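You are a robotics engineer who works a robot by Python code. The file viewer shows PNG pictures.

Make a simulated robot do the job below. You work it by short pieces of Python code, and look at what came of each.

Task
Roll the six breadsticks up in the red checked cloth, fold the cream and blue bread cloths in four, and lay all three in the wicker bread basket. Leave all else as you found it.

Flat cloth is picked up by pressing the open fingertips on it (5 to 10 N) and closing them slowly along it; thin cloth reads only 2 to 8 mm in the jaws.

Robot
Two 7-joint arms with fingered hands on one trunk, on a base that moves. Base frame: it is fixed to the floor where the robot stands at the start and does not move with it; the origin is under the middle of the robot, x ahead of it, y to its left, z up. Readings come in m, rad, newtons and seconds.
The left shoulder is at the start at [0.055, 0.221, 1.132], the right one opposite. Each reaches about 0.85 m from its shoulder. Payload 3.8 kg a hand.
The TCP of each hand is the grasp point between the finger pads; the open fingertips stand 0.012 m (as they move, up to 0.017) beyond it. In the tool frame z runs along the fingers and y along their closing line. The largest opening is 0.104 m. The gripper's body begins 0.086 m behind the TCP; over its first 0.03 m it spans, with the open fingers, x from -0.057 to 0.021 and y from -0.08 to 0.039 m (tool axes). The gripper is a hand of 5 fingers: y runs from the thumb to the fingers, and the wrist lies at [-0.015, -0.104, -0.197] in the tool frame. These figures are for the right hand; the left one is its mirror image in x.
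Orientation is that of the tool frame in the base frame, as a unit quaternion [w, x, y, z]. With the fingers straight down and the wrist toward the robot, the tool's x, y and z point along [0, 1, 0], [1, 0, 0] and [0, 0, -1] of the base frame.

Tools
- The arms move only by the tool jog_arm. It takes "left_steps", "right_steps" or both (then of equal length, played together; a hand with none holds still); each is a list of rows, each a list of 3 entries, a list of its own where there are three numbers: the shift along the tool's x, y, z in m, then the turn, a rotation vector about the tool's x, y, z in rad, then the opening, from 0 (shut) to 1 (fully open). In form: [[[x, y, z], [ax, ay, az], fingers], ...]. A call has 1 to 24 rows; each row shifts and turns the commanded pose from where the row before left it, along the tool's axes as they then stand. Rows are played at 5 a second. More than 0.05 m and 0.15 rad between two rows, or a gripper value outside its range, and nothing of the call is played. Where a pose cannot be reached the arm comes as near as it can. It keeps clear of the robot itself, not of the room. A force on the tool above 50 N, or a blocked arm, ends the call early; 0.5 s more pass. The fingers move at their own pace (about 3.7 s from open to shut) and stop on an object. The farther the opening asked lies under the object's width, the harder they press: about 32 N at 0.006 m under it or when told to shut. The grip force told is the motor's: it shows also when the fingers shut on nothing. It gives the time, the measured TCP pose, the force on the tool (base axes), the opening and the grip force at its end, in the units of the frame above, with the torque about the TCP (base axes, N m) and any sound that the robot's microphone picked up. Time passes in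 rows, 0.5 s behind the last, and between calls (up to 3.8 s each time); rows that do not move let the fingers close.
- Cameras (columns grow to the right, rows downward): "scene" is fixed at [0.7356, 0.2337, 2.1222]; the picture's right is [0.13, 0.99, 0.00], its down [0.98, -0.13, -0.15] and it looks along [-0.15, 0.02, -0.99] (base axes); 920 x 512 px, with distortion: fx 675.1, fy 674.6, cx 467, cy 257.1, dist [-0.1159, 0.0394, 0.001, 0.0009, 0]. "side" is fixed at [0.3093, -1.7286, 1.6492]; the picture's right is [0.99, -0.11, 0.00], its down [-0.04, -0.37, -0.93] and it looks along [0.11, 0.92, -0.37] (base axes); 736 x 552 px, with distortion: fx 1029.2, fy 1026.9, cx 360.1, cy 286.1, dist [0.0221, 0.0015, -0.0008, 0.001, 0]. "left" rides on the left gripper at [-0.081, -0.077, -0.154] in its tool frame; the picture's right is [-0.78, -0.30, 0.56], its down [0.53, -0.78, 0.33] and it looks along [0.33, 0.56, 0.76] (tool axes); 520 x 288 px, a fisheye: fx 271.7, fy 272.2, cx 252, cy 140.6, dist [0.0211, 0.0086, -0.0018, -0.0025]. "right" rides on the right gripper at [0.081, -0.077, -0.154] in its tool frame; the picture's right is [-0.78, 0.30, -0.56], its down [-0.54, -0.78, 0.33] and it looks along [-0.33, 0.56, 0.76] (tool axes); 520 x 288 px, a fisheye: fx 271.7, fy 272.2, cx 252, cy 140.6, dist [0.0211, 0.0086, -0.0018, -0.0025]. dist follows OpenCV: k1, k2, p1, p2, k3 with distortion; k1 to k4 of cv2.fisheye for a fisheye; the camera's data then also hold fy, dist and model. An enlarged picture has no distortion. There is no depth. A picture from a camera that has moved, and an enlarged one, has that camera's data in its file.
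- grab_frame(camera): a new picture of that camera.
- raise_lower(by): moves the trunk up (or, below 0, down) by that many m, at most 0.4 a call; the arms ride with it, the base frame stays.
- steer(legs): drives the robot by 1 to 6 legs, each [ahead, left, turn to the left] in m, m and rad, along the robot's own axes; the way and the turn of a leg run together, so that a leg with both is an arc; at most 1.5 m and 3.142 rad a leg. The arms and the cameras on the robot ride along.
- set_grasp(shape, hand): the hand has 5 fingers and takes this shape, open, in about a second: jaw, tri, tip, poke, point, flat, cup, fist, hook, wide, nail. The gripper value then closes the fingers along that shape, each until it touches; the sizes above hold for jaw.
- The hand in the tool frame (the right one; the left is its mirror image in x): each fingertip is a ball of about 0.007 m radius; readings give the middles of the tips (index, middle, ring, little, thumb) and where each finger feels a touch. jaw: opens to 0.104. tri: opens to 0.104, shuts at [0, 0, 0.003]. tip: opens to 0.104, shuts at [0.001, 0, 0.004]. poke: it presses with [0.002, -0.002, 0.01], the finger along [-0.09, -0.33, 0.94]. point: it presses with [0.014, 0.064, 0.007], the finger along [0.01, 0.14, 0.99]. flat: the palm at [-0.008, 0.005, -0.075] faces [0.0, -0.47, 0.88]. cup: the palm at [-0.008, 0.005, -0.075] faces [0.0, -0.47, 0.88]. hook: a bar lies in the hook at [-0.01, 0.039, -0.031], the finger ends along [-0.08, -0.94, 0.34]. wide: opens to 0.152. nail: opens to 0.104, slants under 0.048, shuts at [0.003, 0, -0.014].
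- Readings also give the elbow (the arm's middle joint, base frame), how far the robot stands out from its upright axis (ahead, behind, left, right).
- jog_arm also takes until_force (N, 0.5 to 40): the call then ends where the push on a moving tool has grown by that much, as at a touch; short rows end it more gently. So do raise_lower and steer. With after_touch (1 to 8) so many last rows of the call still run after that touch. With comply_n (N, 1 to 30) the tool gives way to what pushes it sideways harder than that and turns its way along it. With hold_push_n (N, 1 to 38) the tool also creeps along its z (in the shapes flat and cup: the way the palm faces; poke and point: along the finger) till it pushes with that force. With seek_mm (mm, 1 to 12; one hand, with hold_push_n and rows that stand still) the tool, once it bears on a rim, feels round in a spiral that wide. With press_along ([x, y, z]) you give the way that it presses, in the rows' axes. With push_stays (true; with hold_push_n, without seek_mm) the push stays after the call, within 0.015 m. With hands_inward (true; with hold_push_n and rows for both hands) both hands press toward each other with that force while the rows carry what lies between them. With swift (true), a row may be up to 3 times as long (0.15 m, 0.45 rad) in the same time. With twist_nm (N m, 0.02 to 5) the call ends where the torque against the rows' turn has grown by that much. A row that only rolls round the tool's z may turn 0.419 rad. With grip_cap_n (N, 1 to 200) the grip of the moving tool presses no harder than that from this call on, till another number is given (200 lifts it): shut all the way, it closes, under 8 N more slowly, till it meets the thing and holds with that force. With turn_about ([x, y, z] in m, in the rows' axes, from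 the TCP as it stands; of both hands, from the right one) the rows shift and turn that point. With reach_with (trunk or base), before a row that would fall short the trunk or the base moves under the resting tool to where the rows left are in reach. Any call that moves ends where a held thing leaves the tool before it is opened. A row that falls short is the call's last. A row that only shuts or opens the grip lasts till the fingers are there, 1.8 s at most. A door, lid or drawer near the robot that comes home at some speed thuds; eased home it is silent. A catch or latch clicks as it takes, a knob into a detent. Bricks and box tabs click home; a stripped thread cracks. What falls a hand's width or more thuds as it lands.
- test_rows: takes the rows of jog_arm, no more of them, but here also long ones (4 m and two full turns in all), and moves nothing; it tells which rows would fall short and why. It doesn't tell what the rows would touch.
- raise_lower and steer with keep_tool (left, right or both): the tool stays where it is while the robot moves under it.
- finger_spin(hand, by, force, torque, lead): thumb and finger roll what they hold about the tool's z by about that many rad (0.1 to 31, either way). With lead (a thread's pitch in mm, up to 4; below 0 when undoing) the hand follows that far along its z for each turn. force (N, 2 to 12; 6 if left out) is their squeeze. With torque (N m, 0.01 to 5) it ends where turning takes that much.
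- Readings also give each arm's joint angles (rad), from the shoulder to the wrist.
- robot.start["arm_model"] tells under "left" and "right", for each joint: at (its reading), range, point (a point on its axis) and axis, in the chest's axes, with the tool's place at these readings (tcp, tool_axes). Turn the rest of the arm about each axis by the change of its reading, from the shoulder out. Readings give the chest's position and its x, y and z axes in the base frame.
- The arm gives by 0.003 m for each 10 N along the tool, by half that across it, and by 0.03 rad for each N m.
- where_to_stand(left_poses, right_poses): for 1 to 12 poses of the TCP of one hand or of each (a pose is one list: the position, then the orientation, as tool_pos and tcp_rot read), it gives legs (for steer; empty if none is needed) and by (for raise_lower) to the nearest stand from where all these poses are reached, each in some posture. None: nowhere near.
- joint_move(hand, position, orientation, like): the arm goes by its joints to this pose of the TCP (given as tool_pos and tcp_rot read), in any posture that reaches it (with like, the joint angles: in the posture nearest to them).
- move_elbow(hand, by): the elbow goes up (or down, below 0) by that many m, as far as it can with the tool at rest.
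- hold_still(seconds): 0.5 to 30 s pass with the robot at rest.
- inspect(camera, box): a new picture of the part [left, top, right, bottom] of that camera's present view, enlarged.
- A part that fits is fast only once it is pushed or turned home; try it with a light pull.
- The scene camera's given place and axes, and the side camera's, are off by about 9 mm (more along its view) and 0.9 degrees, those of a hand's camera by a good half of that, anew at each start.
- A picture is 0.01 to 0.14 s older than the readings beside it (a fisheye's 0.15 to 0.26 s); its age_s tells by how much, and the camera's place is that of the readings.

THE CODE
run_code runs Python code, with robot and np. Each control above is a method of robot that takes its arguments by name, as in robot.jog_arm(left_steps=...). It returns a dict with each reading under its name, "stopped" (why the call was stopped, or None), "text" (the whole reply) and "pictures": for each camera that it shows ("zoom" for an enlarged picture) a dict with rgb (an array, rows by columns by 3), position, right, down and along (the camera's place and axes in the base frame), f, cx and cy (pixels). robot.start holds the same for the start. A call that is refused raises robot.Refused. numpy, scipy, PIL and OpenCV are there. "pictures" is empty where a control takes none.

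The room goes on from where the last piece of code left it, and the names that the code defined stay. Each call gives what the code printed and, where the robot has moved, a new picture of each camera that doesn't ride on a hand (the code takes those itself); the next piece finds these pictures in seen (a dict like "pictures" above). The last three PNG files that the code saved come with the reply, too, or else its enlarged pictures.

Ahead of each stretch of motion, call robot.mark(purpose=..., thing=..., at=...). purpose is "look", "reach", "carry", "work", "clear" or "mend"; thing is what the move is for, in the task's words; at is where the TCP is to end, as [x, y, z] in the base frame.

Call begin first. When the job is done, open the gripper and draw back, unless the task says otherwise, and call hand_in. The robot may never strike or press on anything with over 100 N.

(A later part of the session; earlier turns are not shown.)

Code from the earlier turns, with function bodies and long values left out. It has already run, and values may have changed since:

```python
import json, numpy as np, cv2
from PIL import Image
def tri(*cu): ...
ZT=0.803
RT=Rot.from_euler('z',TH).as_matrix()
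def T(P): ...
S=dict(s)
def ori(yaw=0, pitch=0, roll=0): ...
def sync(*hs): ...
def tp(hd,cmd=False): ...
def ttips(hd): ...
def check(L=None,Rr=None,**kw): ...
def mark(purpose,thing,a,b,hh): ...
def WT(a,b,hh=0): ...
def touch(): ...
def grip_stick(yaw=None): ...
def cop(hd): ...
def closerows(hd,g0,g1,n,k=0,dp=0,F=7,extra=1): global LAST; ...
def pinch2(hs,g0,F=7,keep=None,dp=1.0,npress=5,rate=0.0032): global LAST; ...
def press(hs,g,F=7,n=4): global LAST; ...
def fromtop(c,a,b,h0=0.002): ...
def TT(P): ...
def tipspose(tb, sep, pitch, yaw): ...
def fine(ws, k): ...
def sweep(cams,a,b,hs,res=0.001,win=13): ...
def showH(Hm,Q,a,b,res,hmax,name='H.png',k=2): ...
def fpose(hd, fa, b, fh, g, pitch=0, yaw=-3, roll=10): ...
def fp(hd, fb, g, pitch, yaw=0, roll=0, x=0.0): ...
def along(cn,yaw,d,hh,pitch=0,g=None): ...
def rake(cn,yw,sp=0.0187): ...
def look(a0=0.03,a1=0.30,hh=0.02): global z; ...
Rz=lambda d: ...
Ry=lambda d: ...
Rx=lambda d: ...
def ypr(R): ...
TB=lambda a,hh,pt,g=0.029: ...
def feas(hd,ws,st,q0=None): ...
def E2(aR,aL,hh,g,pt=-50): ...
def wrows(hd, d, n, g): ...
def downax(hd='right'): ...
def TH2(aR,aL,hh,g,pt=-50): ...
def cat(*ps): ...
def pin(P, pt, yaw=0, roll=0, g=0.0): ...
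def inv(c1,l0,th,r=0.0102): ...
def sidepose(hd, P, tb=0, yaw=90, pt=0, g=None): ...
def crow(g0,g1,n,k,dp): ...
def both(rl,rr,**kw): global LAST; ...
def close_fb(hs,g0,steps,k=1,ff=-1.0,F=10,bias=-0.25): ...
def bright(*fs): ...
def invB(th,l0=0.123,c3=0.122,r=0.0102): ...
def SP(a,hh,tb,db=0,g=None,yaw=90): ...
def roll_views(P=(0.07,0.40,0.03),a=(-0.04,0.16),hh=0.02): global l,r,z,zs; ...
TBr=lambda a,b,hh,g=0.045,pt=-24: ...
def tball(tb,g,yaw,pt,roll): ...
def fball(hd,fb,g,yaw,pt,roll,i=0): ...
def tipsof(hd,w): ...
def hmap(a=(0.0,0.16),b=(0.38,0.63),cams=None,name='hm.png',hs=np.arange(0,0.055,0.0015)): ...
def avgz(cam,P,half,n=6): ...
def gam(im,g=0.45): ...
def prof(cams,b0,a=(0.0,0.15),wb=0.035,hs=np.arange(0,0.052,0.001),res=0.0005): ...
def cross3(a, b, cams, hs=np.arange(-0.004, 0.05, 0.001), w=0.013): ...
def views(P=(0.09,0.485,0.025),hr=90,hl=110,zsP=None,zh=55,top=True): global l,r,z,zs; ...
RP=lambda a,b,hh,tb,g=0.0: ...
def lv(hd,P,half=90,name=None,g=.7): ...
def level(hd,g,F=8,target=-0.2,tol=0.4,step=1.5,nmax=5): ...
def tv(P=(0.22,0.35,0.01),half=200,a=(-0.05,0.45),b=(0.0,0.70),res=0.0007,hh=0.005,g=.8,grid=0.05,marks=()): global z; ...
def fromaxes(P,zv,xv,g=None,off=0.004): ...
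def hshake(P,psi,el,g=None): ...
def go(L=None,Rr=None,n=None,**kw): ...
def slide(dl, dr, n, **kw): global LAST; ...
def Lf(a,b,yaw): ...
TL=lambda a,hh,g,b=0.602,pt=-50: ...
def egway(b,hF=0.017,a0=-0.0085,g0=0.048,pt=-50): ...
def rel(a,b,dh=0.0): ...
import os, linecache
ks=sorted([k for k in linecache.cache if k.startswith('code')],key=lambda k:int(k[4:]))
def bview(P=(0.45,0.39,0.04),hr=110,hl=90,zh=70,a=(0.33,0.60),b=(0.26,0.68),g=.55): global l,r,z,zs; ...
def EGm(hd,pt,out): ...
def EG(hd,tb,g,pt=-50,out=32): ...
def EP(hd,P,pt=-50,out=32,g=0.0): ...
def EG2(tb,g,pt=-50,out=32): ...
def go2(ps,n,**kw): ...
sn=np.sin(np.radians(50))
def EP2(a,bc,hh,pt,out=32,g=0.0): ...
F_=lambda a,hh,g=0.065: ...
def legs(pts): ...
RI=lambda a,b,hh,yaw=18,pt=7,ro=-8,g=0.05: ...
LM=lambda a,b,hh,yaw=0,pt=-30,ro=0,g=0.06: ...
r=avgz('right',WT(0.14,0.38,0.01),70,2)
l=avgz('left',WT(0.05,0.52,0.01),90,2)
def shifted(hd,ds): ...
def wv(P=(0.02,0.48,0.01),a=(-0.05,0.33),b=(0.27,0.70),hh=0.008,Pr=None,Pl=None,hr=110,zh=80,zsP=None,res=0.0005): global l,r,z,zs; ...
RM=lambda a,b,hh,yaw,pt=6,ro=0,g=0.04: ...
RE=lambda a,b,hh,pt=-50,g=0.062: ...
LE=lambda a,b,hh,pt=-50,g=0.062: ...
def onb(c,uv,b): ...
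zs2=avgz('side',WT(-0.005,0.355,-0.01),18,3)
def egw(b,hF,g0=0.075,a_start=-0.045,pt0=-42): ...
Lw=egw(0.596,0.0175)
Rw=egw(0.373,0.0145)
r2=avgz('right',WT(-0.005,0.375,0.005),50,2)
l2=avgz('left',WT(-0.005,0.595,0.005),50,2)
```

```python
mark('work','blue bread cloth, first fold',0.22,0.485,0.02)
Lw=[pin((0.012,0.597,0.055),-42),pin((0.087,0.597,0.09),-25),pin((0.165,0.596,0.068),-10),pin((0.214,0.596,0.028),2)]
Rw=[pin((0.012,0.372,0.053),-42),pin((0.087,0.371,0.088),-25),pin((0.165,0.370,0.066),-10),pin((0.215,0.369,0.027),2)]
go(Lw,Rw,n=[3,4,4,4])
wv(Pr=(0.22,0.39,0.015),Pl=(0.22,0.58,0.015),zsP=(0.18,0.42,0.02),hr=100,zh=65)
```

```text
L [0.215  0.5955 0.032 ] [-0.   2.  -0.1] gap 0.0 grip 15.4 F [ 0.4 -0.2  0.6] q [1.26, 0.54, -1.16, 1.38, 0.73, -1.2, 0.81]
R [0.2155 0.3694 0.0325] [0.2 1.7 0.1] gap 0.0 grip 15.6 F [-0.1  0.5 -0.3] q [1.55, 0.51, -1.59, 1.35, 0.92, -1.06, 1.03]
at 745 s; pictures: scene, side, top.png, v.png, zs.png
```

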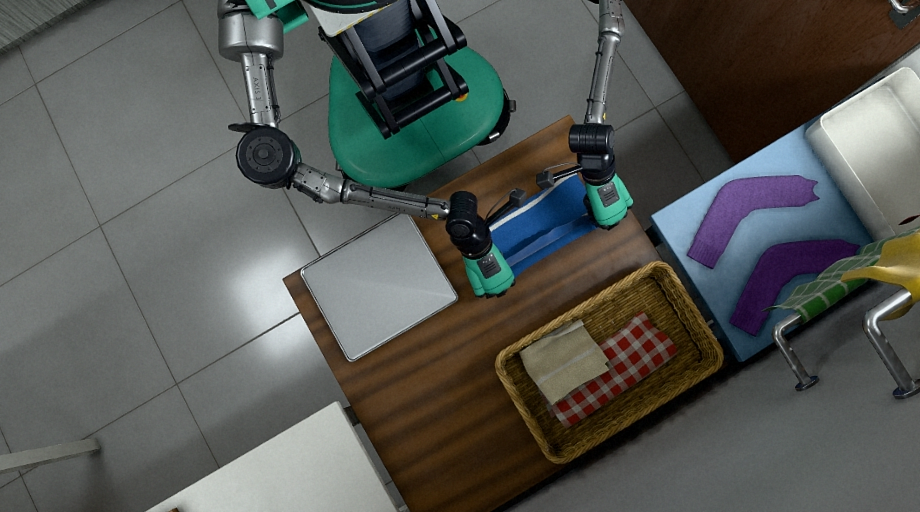

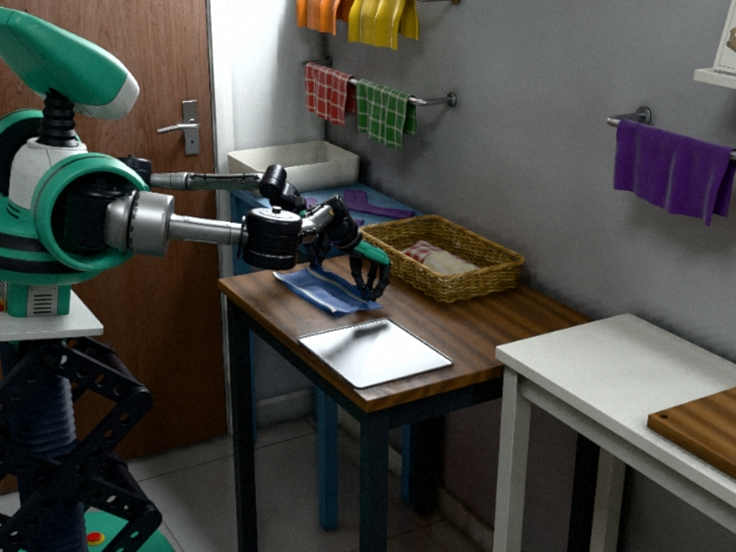

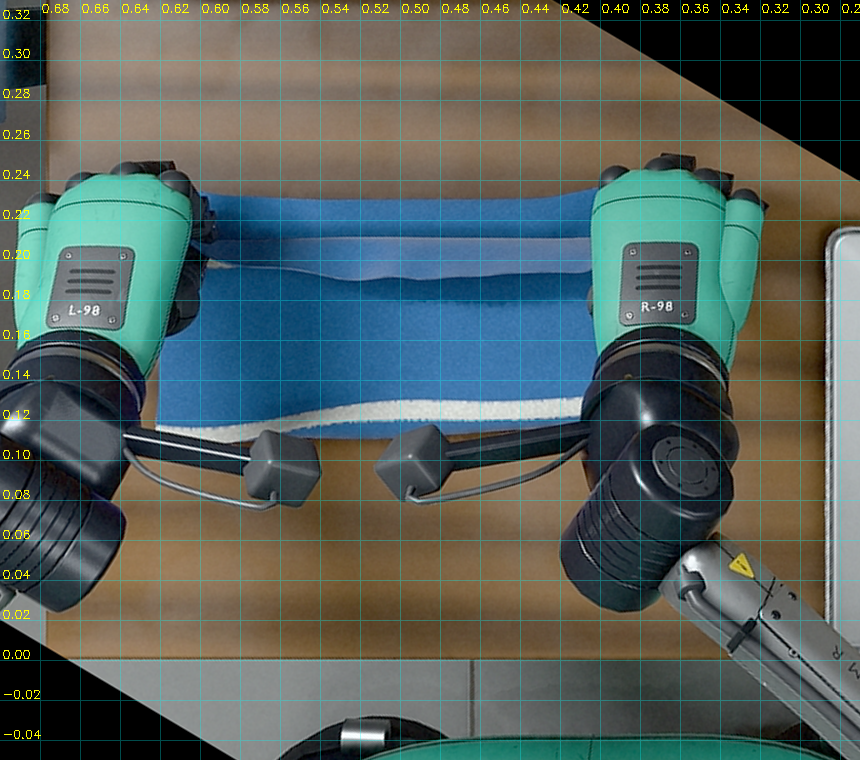

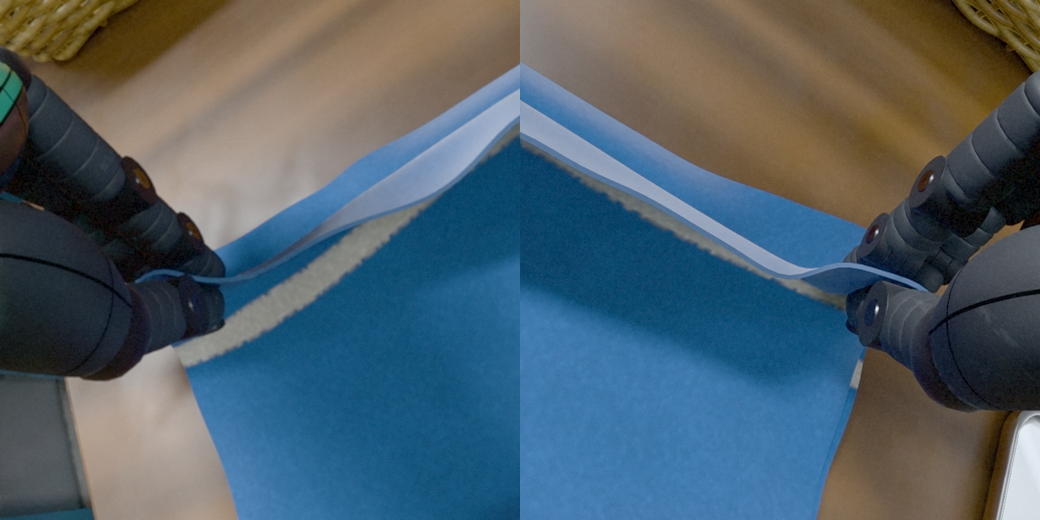

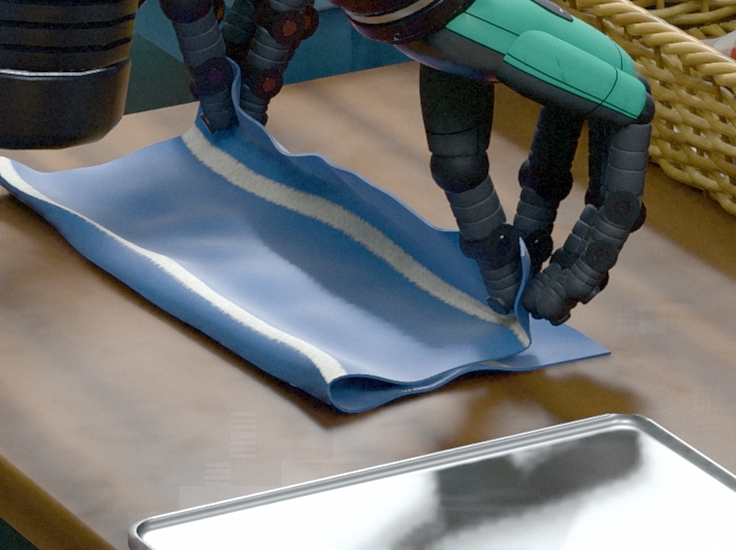

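```python
def rel2(a,b,dh=0.0,pt=26): return [pin((a,b,0.019+dh),pt),tball((a-0.004,b,0.022+dh),0.03,0,10,0),tball((a+0.01,b,0.021+dh),0.04,0,-2,0),tball((a+0.028,b,0.023+dh),0.04,0,-10,0),tball((a+0.028,b,0.06),0.04,0,-10,0)]
Lw=rel2(0.215,0.596);Rw=rel2(0.216,0.369,-0.001)
go(Lw[:1],Rw[:1],n=[4])
wv(Pr=(0.22,0.42,0.015),Pl=(0.22,0.55,0.015),zsP=(0.18,0.42,0.02),hr=100,zh=65)
```

```text
L [0.2182 0.5955 0.023 ] [ 0.  26.   0.1] gap 0.0 grip 15.2 F [ 0.  -1.2  0.5] q [1.44, 0.19, -1.12, 0.67, 1.01, -1.4, 0.41]
R [0.2186 0.3691 0.0223] [ 0.2 25.7 -0. ] gap 0.0 grip 15.5 F [ 0.1  0.8 -0.1] q [1.56, 0.14, -1.48, 0.62, 1.32, -1.3, 0.49]
at 747 s; pictures: scene, side, top.png, v.png, zs.png
```

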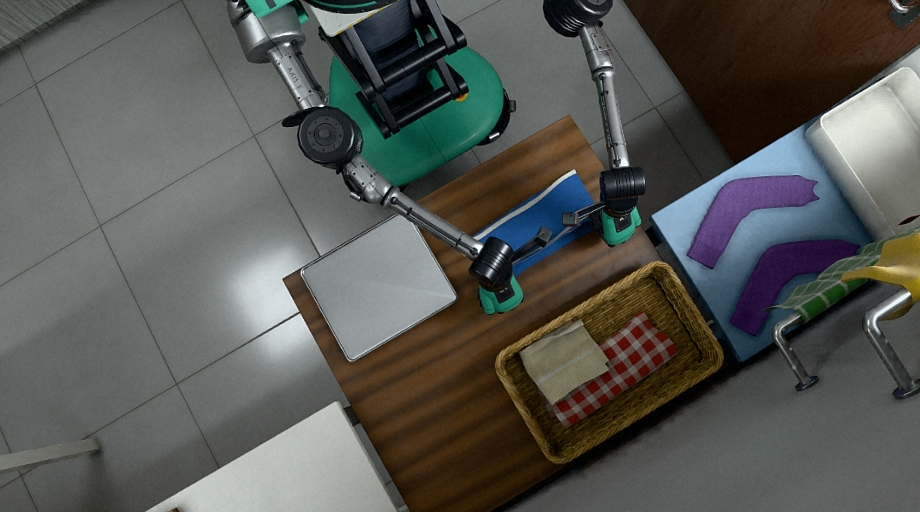

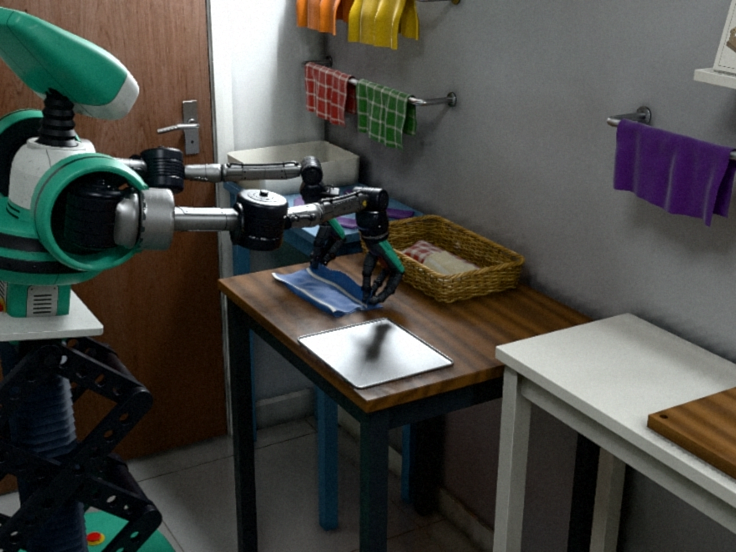

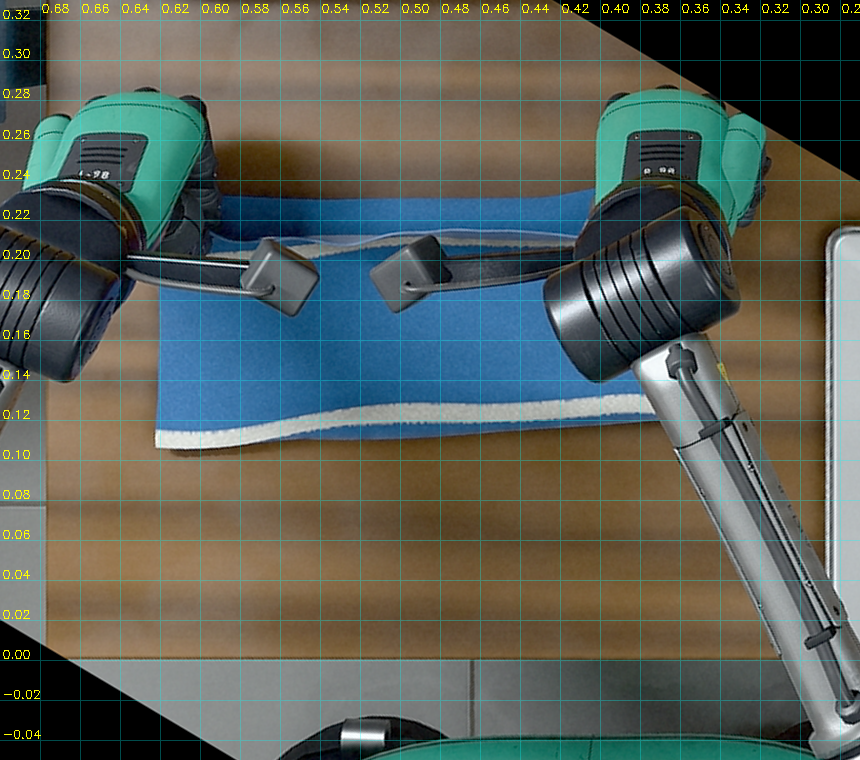

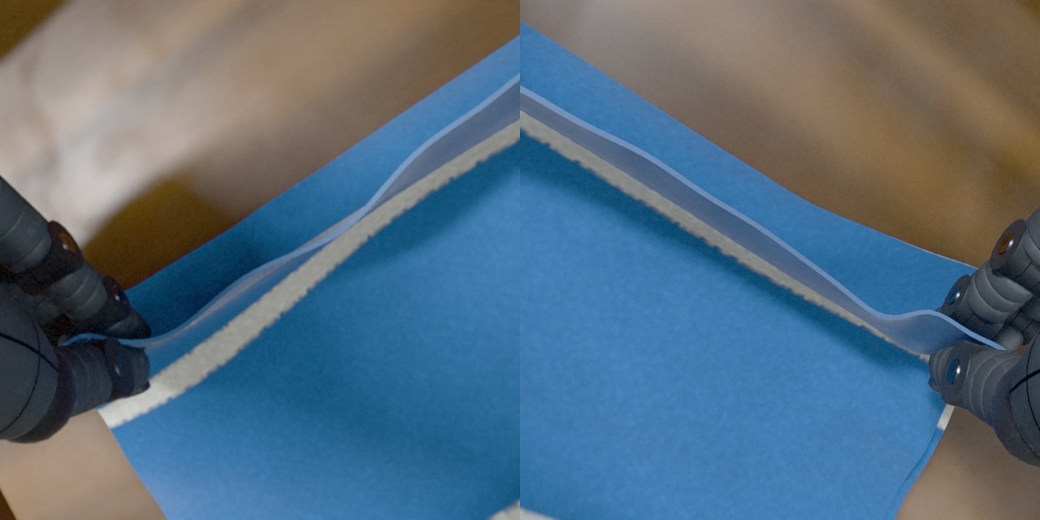

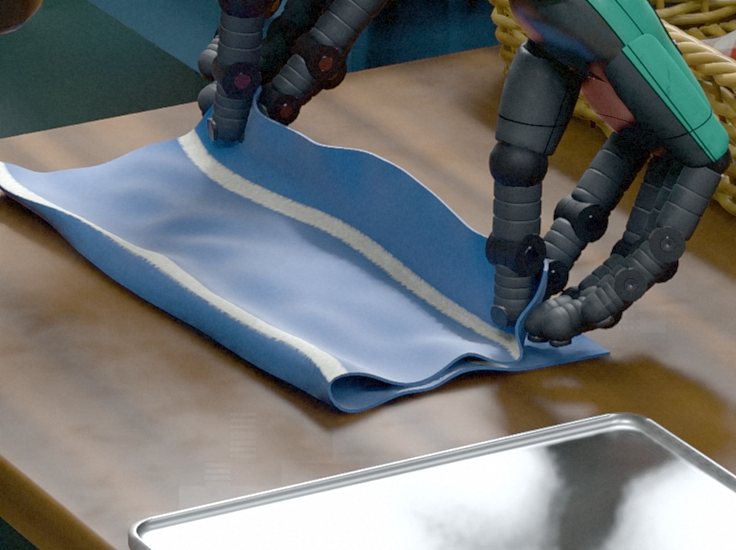

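```python
go(Lw[1:4],Rw[1:4],n=[4,3,3])
mark('clear','blue bread cloth',0.2,0.5,0.07)
go(Lw[4:],Rw[4:],n=[2])
wv(Pr=(0.2,0.42,0.005),Pl=(0.2,0.55,0.005),zsP=(0.18,0.42,0.01),hr=120,zh=65)
```

```text
L [0.2695 0.5953 0.0302] [-0.  -9.7 -0.1] gap 0.0387 grip 0.1 F [0.2 0.7 0.3] q [1.26, 0.49, -1.19, 1.26, 0.55, -0.98, 0.87]
R [0.2694 0.3689 0.0299] [ 0.1 -9.8 -0. ] gap 0.0398 grip 0.1 F [ 0.  -0.4 -0.2] q [1.54, 0.45, -1.65, 1.23, 0.72, -0.88, 1.15]
L [0.2692 0.5958 0.0666] [-0.  -9.7 -0.1] gap 0.0387 grip 0.0 F [0.1 0.6 0. ] q [1.3, 0.51, -1.16, 1.31, 0.59, -1.04, 0.84]
R [0.2694 0.3685 0.0686] [ 0.1 -9.8 -0. ] gap 0.0398 grip 0.0 F [ 0.1 -0.2 -0.3] q [1.59, 0.47, -1.61, 1.28, 0.77, -0.95, 1.1]
at 751 s; pictures: scene, side, top.png, v.png, zs.png
```

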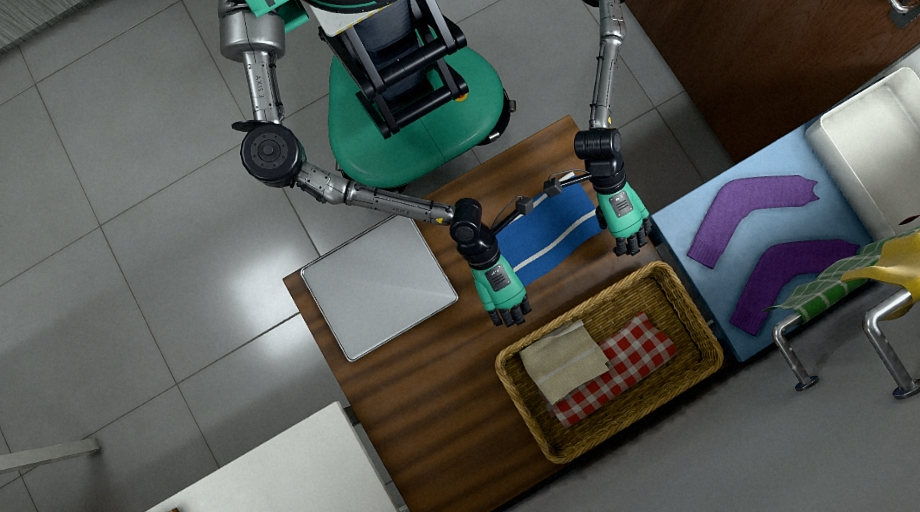

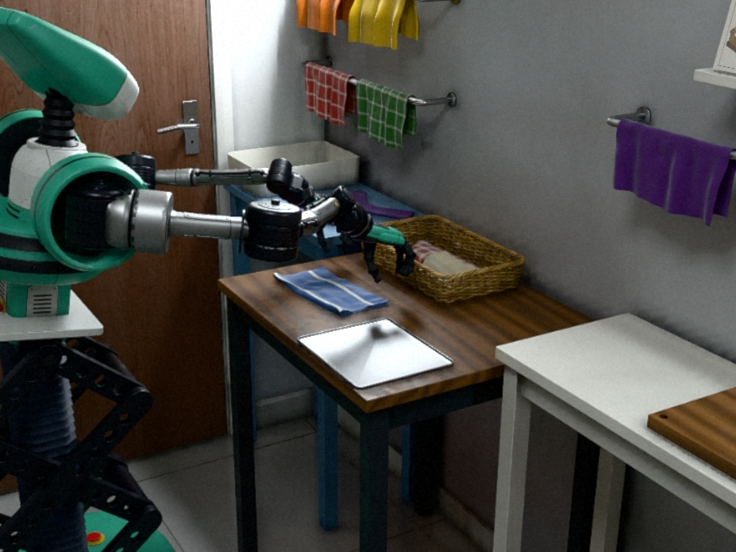

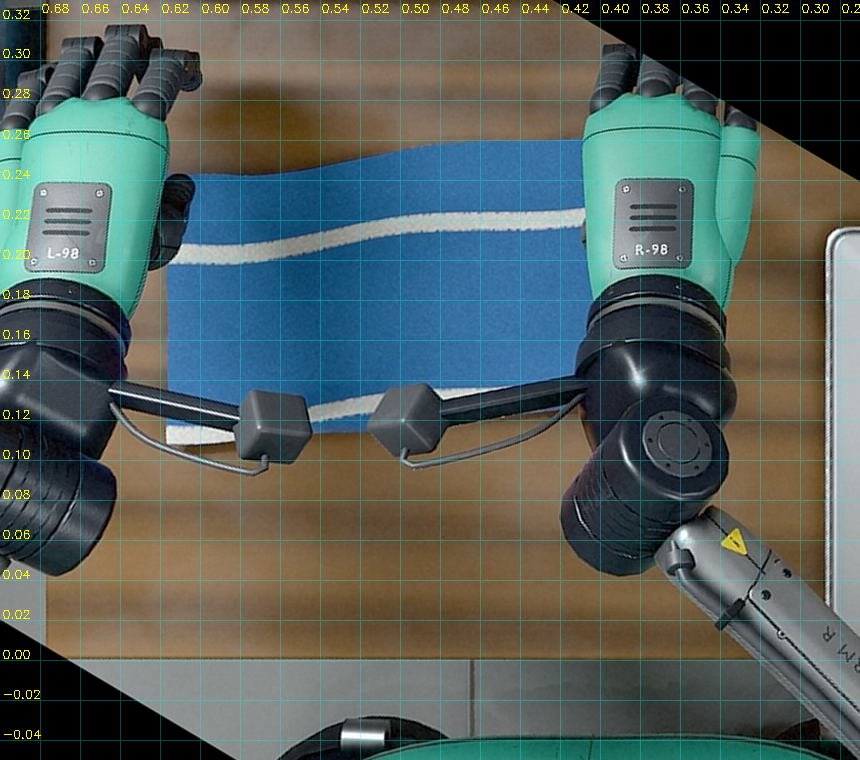

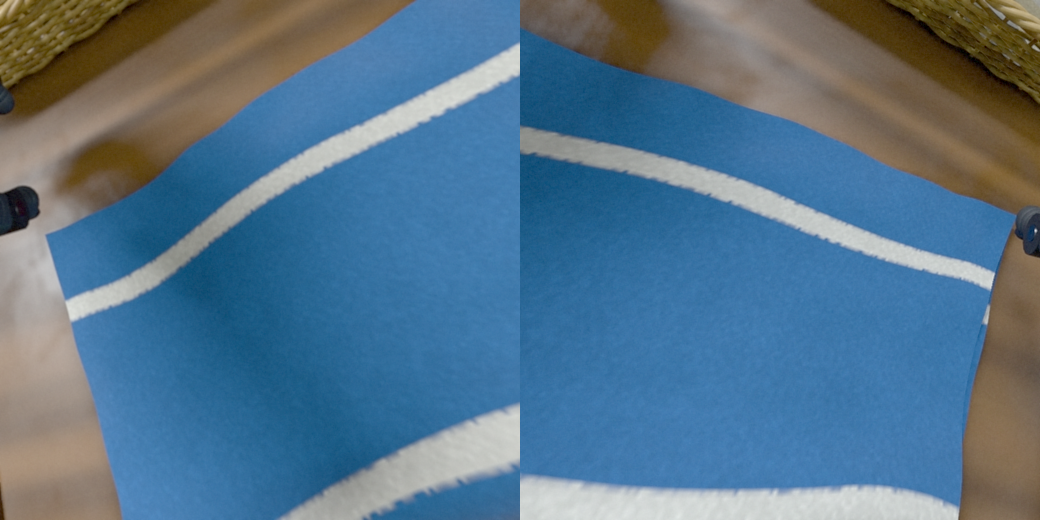

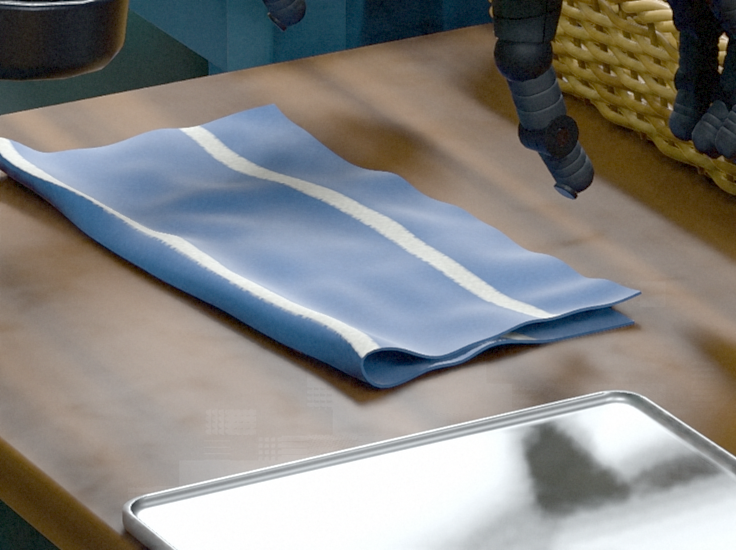

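```python
def FP(hd,a,b,hh,yaw,pt=6,g=0.04):
    # point between index and middle balls
    sg=1 if hd=='right' else -1
    Rm=RT.T@ori(yaw,pt,0);p=np.array([a,b,hh])-Rm@np.array([-0.0025*sg,g/2+0.007,0.004]);return (p[0],p[1],p[2],yaw,pt,0,g)
c0=np.array([0.1845,0.4835]);c1=np.array([0.1125,0.485]);u0=np.array([-0.063,0.998]);HL=0.082
def turnpts(f):
    th=np.radians(-93.6*f);R2=np.array([[np.cos(th),-np.sin(th)],[np.sin(th),np.cos(th)]]);u=R2@u0;c=c0+(c1-c0)*f
    return c+HL*u,c-HL*u,np.degrees(th)
pl,pr,_=turnpts(0);print(pl,pr,turnpts(1))
mark('reach','blue bread cloth',0.185,0.40,0.015)
Lw=[FP('left',pl[0]+0.03,pl[1]+0.01,0.055,5),FP('left',*pl,0.03,12),FP('left',*pl,0.0145,12)]
Rw=[FP('right',pr[0]+0.03,pr[1]-0.01,0.055,40),FP('right',*pr,0.03,62),FP('right',*pr,0.0145,62)]
go(Lw,Rw,n=[6,3,2])
both(wrows('left',(0,0,0),3,0.04),wrows('right',(0,0,0),3,0.04),hold_push_n=4.5)
hl_,hr_=ttips('left')[1][2],ttips('right')[1][2];print(hl_,hr_)
Lw=[];Rw=[]
for f in np.linspace(0,1,7)[1:]:
    pl,pr,th=turnpts(f);Lw.append(FP('left',*pl,hl_,12+th));Rw.append(FP('right',*pr,hr_,62+th))
check(Lw,Rw,n=[3]*6)
```

```text
[0.1793 0.5653] [0.1897 0.4017] (array([0.1945, 0.485 ]), array([0.0305, 0.485 ]), np.float64(-93.6))
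L [0.1544 0.557  0.0211] [11.7  5.9 -0. ] gap 0.0387 grip 0.0 F [0.3 0.5 0.6] q [1.24, 0.52, -1.21, 1.56, 0.65, -1.43, 1.16]
R [0.1743 0.3793 0.0221] [62.   6.  -0.1] gap 0.0398 grip 0.1 F [ 0.2 -0.4 -0.2] q [1.5, 0.55, -1.5, 1.22, 1.65, -0.96, -0.49]
L [0.154  0.5573 0.0178] [11.7  5.9 -0.1] gap 0.039 grip 0.0 F [1.4 0.3 4.1] q [1.23, 0.52, -1.22, 1.56, 0.64, -1.43, 1.16]
R [0.1744 0.3786 0.0179] [62.   6.  -0.3] gap 0.0398 grip 0.0 F [ 0.2 -0.2  1.3] q [1.49, 0.54, -1.5, 1.21, 1.65, -0.96, -0.5]
[]
[array([-0.0154, -0.0077,  0.0008]), array([ 0.0283,  0.059 , -0.0063])]
0.010362012179089053 0.011249567191074394
18 rows: every row is in reach
left
at 755 s; pictures: scene, side
```

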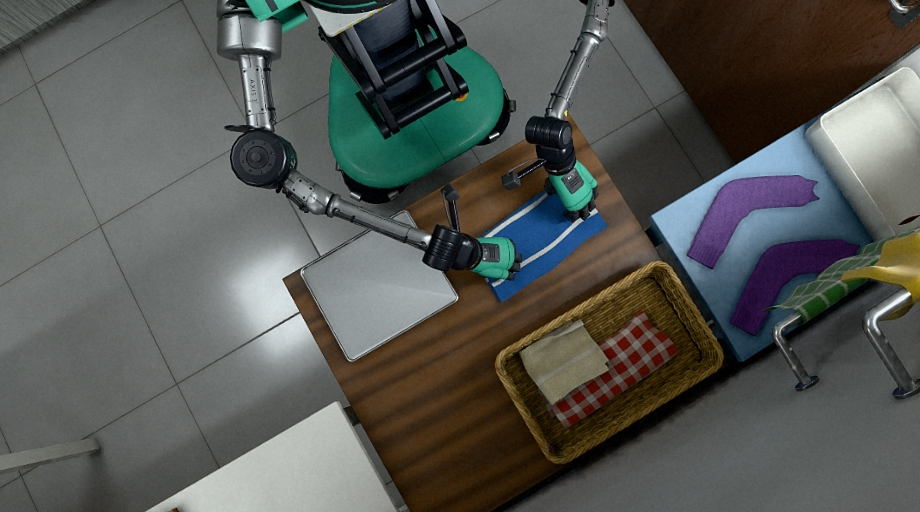

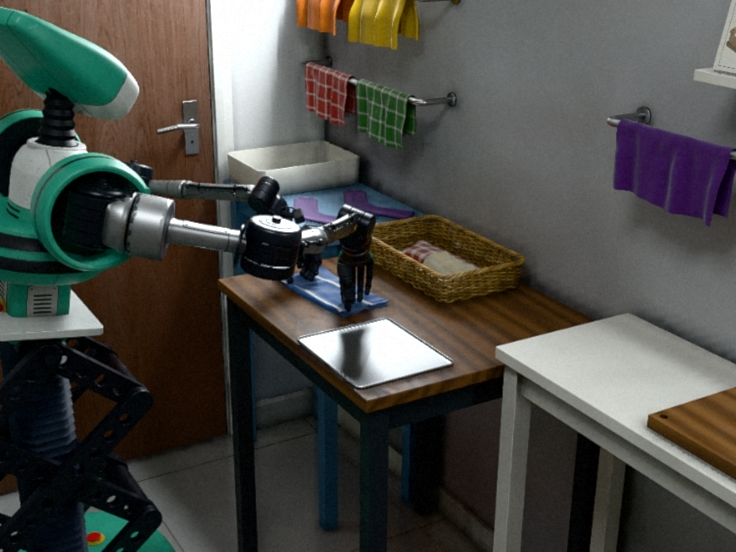

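```python
mark('work','blue bread cloth',0.01,0.50,0.017)
pl,pr,th=turnpts(0)
go([FP('left',*pl,hl_,12)]+Lw,[FP('right',*pr,hr_-0.001,62)]+Rw,n=[1]+[3]*6,hold_push_n=4.5);print(cop('left'),cop('right'))
wv(Pr=(0.02,0.48,0.0),Pl=(0.18,0.48,0.005),zsP=(0.1,0.45,0.01),hr=130,zh=75)
```

```text
L [0.1885 0.5111 0.0167] [-80.9   5.8  -0.4] gap 0.0395 grip 0.0 F [1.1 1.8 5.3] q [1.35, 0.24, -1.09, 0.83, 1.49, -1.27, -0.99]
R [0.0084 0.5011 0.0152] [-31.8   6.    0. ] gap 0.0406 grip 0.0 F [ 0.5 -0.9  2.6] q [1.35, 0.23, -1.52, 1.77, 0.71, -1.86, 2.0]
[-0.0137  0.0358 -0.0036] [ 0.031   0.0494 -0.0052]
at 759 s; pictures: scene, side, top.png, v.png, zs.png
```

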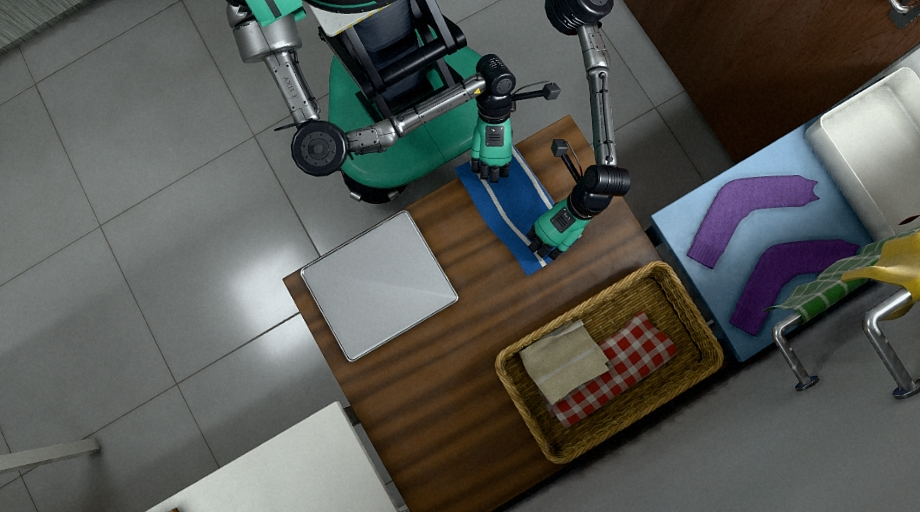

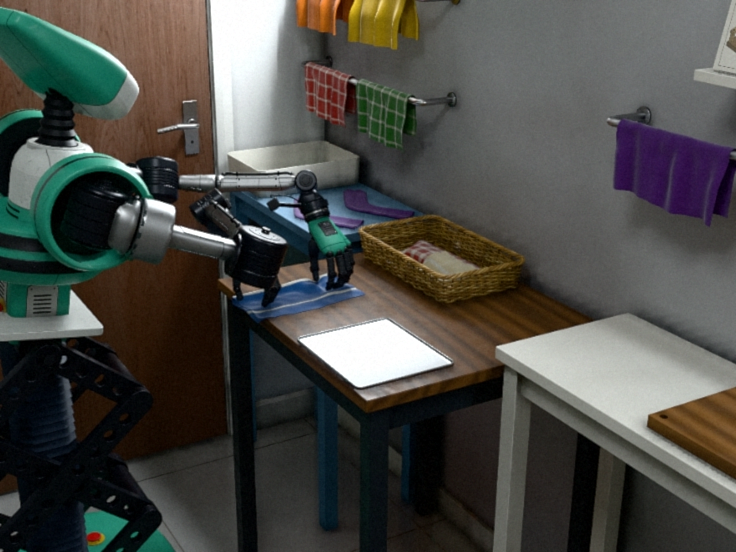

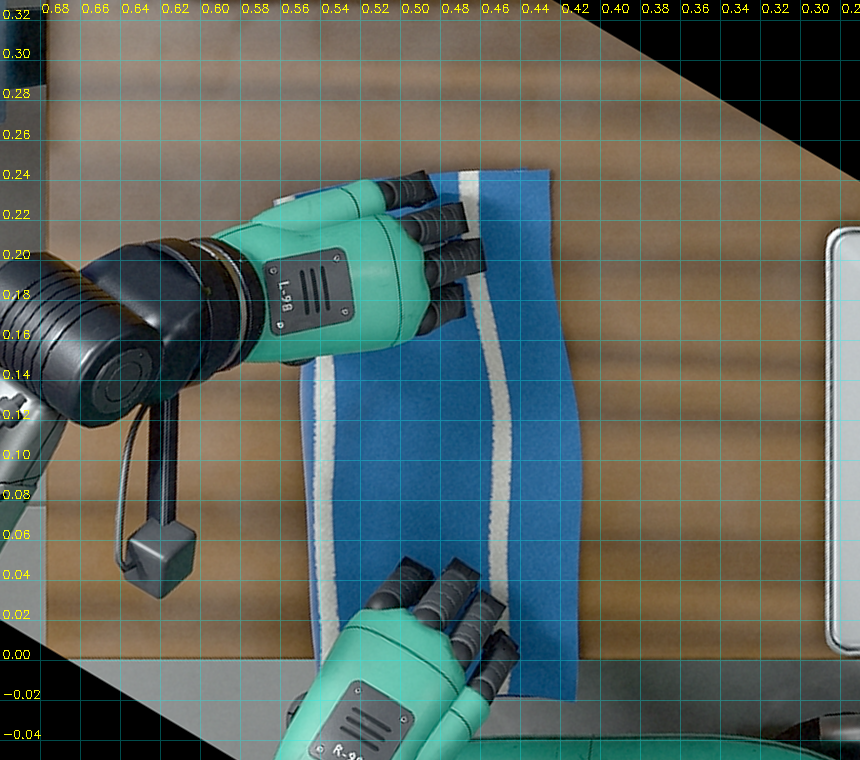

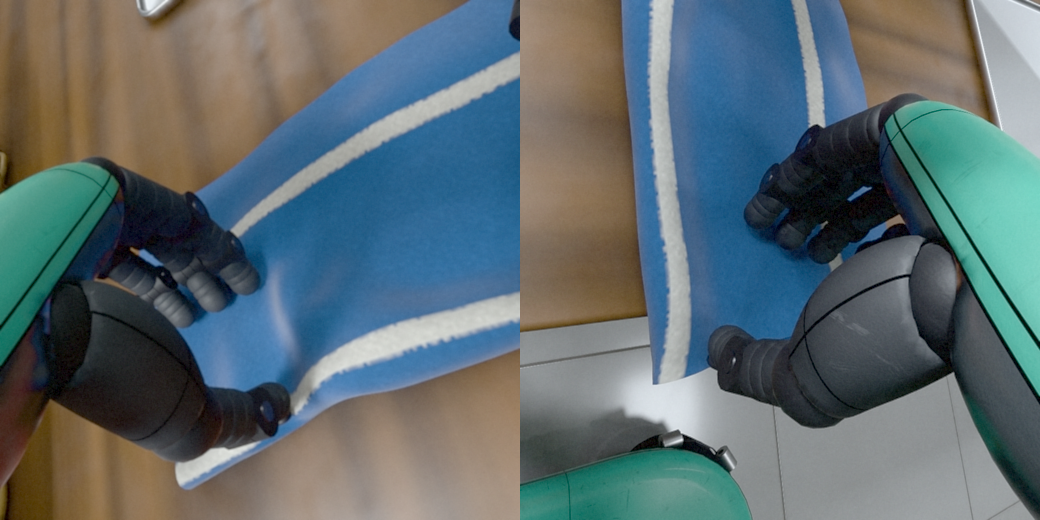

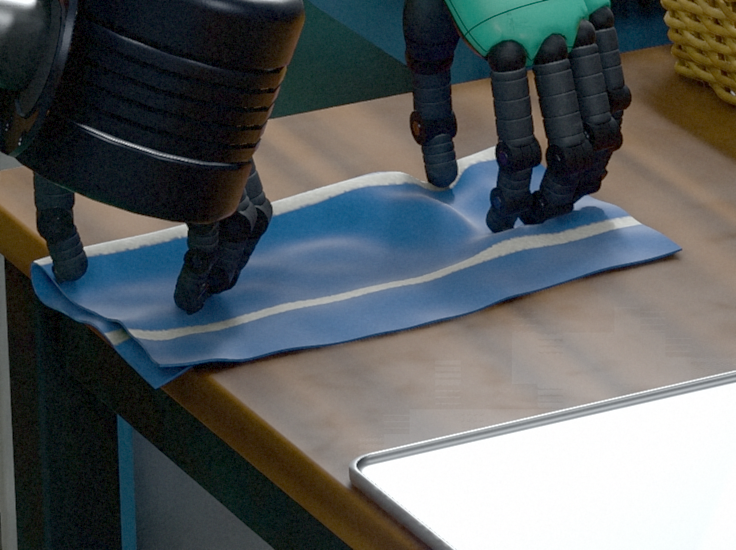

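```python
bL,bR=0.523,0.432
mark('reach','near end of the blue bread cloth',-0.005,0.432,0.01)
pL=tp('left');pR=tp('right')
Lw=[(pL[0],pL[1]+0.005,0.05,-78,4,0,0.066),(0.09,0.58,0.08,-45,-12,-10),EG('left',(-0.046,bL+0.005,0.025),0.066,-42,30)]
Rw=[(pR[0]-0.003,pR[1]-0.005,0.045,-26,2,2,0.066),(-0.01,0.45,0.06,0,-22,14),EG('right',(-0.046,bR-0.003,0.022),0.066,-42,30)]
go(Lw,Rw,n=[2,7,6]);sync()
ps=[EG2((-0.042,-0.018),0.066,-49,30),EG2((-0.032,-0.031),0.066,-50,30)]
go2(ps,[2,1]);print(ttips('left'));print(ttips('right'))
views((-0.005,0.478,0.0),zh=55,hr=100,zsP=(0.02,0.42,0.005))
```

```text
L [-0.0186  0.5313  0.0505] [-21.6 -46.1 -21.6] gap 0.0663 grip 0.1 F [ 0.1  0.9 -0.2] q [-0.32, 0.56, -0.36, 2.37, -0.45, -0.31, 1.12]
R [-0.0172  0.4283  0.0492] [ 21.2 -46.   21.8] gap 0.0655 grip 0.0 F [ 0.3 -0.3 -0.7] q [1.32, 0.96, -2.07, 2.34, -0.83, -1.18, 2.31]
L [-0.0077  0.5241  0.0011] [-24.  -54.2 -18.5] gap 0.0663 grip 0.0 F [ 0.2  1.  -0.2] q [-0.38, 0.25, -0.27, 2.11, -0.65, 0.09, 1.04]
R [-0.0088  0.4298  0.0021] [ 24.  -53.8  18.7] gap 0.0655 grip 0.1 F [ 0.1 -0.6 -0.9] q [1.21, 0.83, -2.12, 2.1, -1.09, -1.27, 2.44]
[[ 0.0183  0.5167  0.0314]
 [ 0.025   0.5314  0.0263]
 [ 0.0287  0.547   0.0236]
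 [ 0.0263  0.5663  0.0269]
 [-0.0321  0.5227 -0.0323]]
[[ 0.0175  0.4372  0.0324]
 [ 0.0234  0.422   0.0273]
 [ 0.0292  0.4059  0.0244]
 [ 0.0275  0.3875  0.0281]
 [-0.0335  0.4306 -0.0308]]
at 764 s; pictures: scene, side, v.png, zs.png, top.png
```

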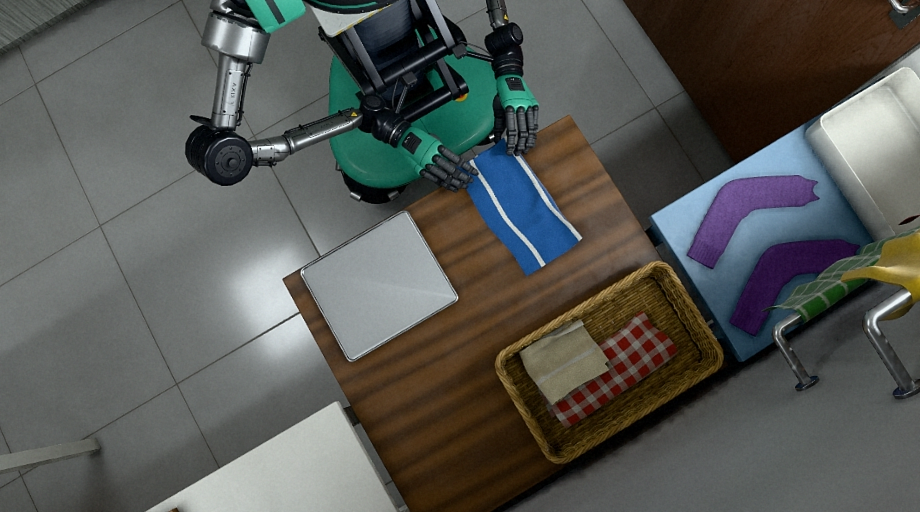

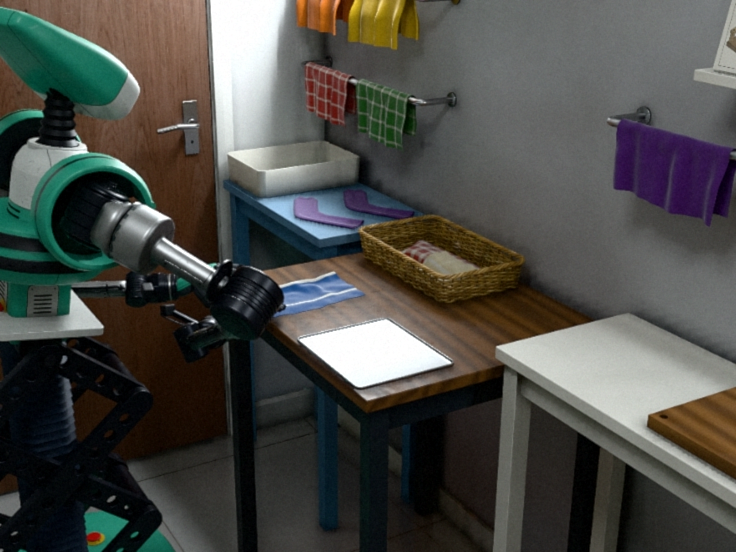

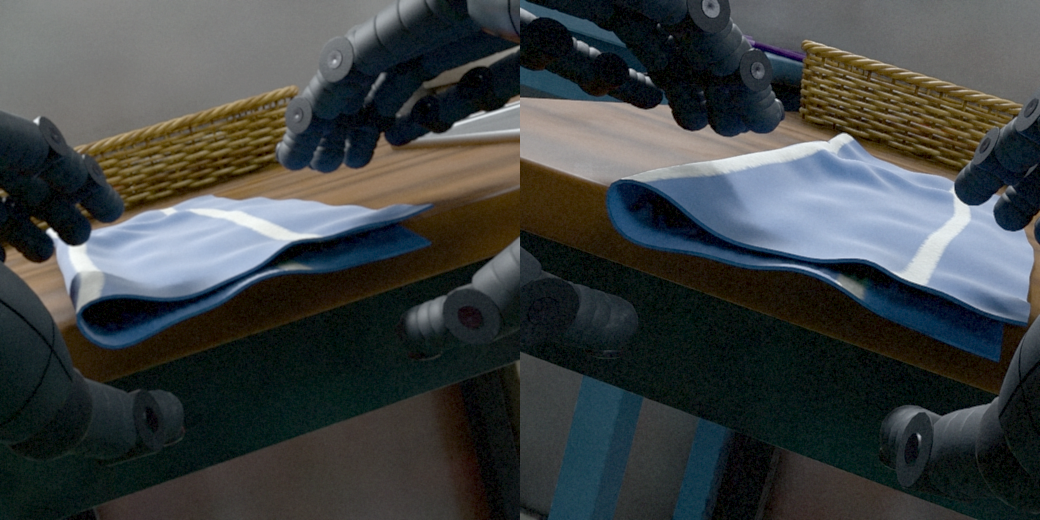

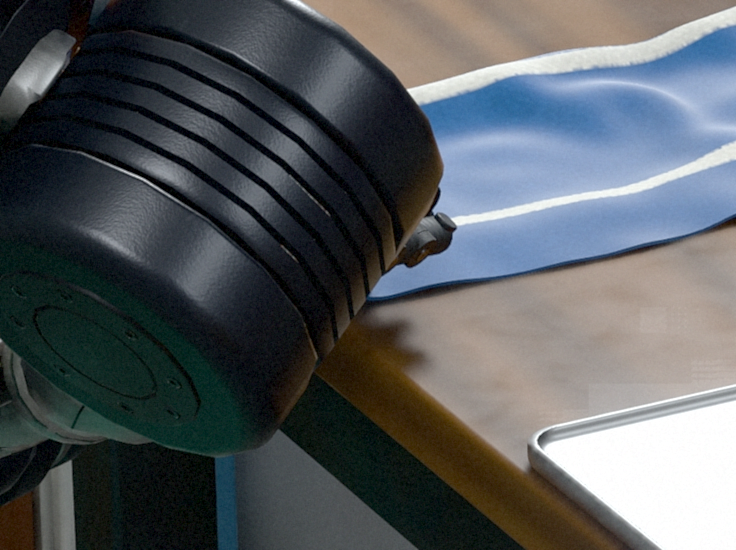

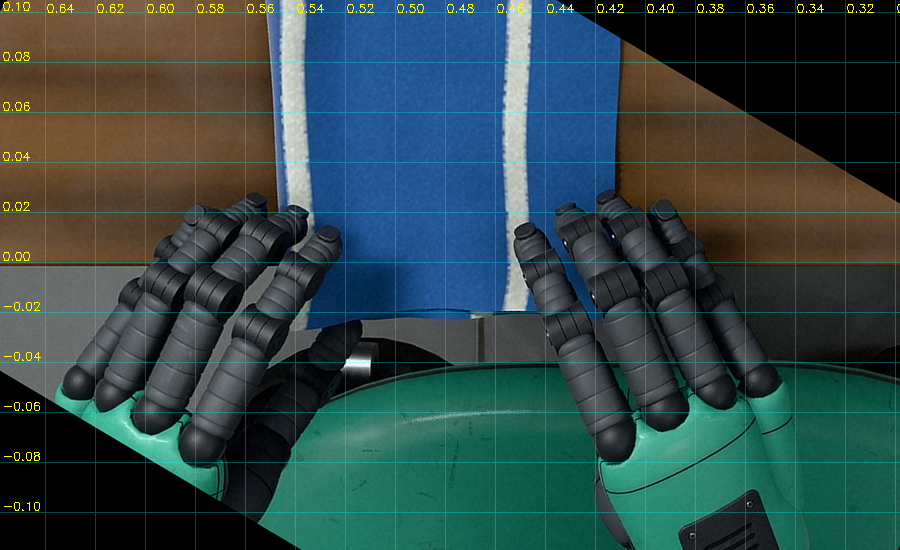

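```python
for ul,ur in (((432,205),(508,322)),((430,244),(478,362)),((78,318),(88,205))): print(T(tri((l,ul),(r,ur))[0])-[0,0,ZT])
print('elbows',T(S['left_elbow'])-[0,0,ZT],T(S['right_elbow'])-[0,0,ZT])
bL,bR=0.523,0.433
gs=list(np.arange(0.066-0.0053,0.004,-0.0053))
Lw=[];Rw=[]
for i,g in enumerate(gs):
    a0=np.interp(i,[0,3],[-0.024,-0.009])
    Lw.append(EG('left',(a0,bL,0.026-(g+0.014)*sn),g,-50,30));Rw.append(EG('right',(a0,bR,0.022-(g+0.014)*sn),g,-50,30))
Lw.append(Lw[-1][:6]+(0.0,));Rw.append(Rw[-1][:6]+(0.0,))
go(Lw,Rw,n=[1]*(len(Lw)-1)+[4],grip_cap_n=15);print(ttips('left'));print(ttips('right'));touch()
views((-0.005,0.478,0.01),zh=55,hr=100,zsP=(0.02,0.42,0.005))
```

```text
[-0.0111  0.4068 -0.0012]
[-0.0121  0.4117 -0.0148]
[-0.0174  0.5386 -0.0016]
elbows [-0.5069  0.7479  0.071 ] [-0.2026  0.0426  0.208 ]
L [-0.0043  0.5235  0.0196] [-23.9 -54.2 -18.5] gap 0.0034 grip 15.0 F [0.5 0.7 0. ] q [-0.36, 0.3, -0.3, 2.16, -0.63, 0.01, 1.05]
R [-0.0039  0.4306  0.0167] [ 23.9 -53.7  18.7] gap 0.0 grip 14.8 F [-0.1 -0.2 -0.6] q [1.24, 0.85, -2.11, 2.14, -1.05, -1.26, 2.42]
[[ 0.002   0.5164  0.0257]
 [ 0.0087  0.5313  0.0211]
 [ 0.0072  0.5474  0.0128]
 [ 0.0066  0.567   0.0157]
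 [-0.0073  0.5226  0.014 ]]
[[ 0.0007  0.4349  0.0184]
 [ 0.0066  0.4236  0.0134]
 [ 0.0066  0.4071  0.0084]
 [ 0.0057  0.3871  0.0106]
 [-0.0062  0.4321  0.0074]]
[]
at 768 s; pictures: scene, side, v.png, zs.png, top.png
```

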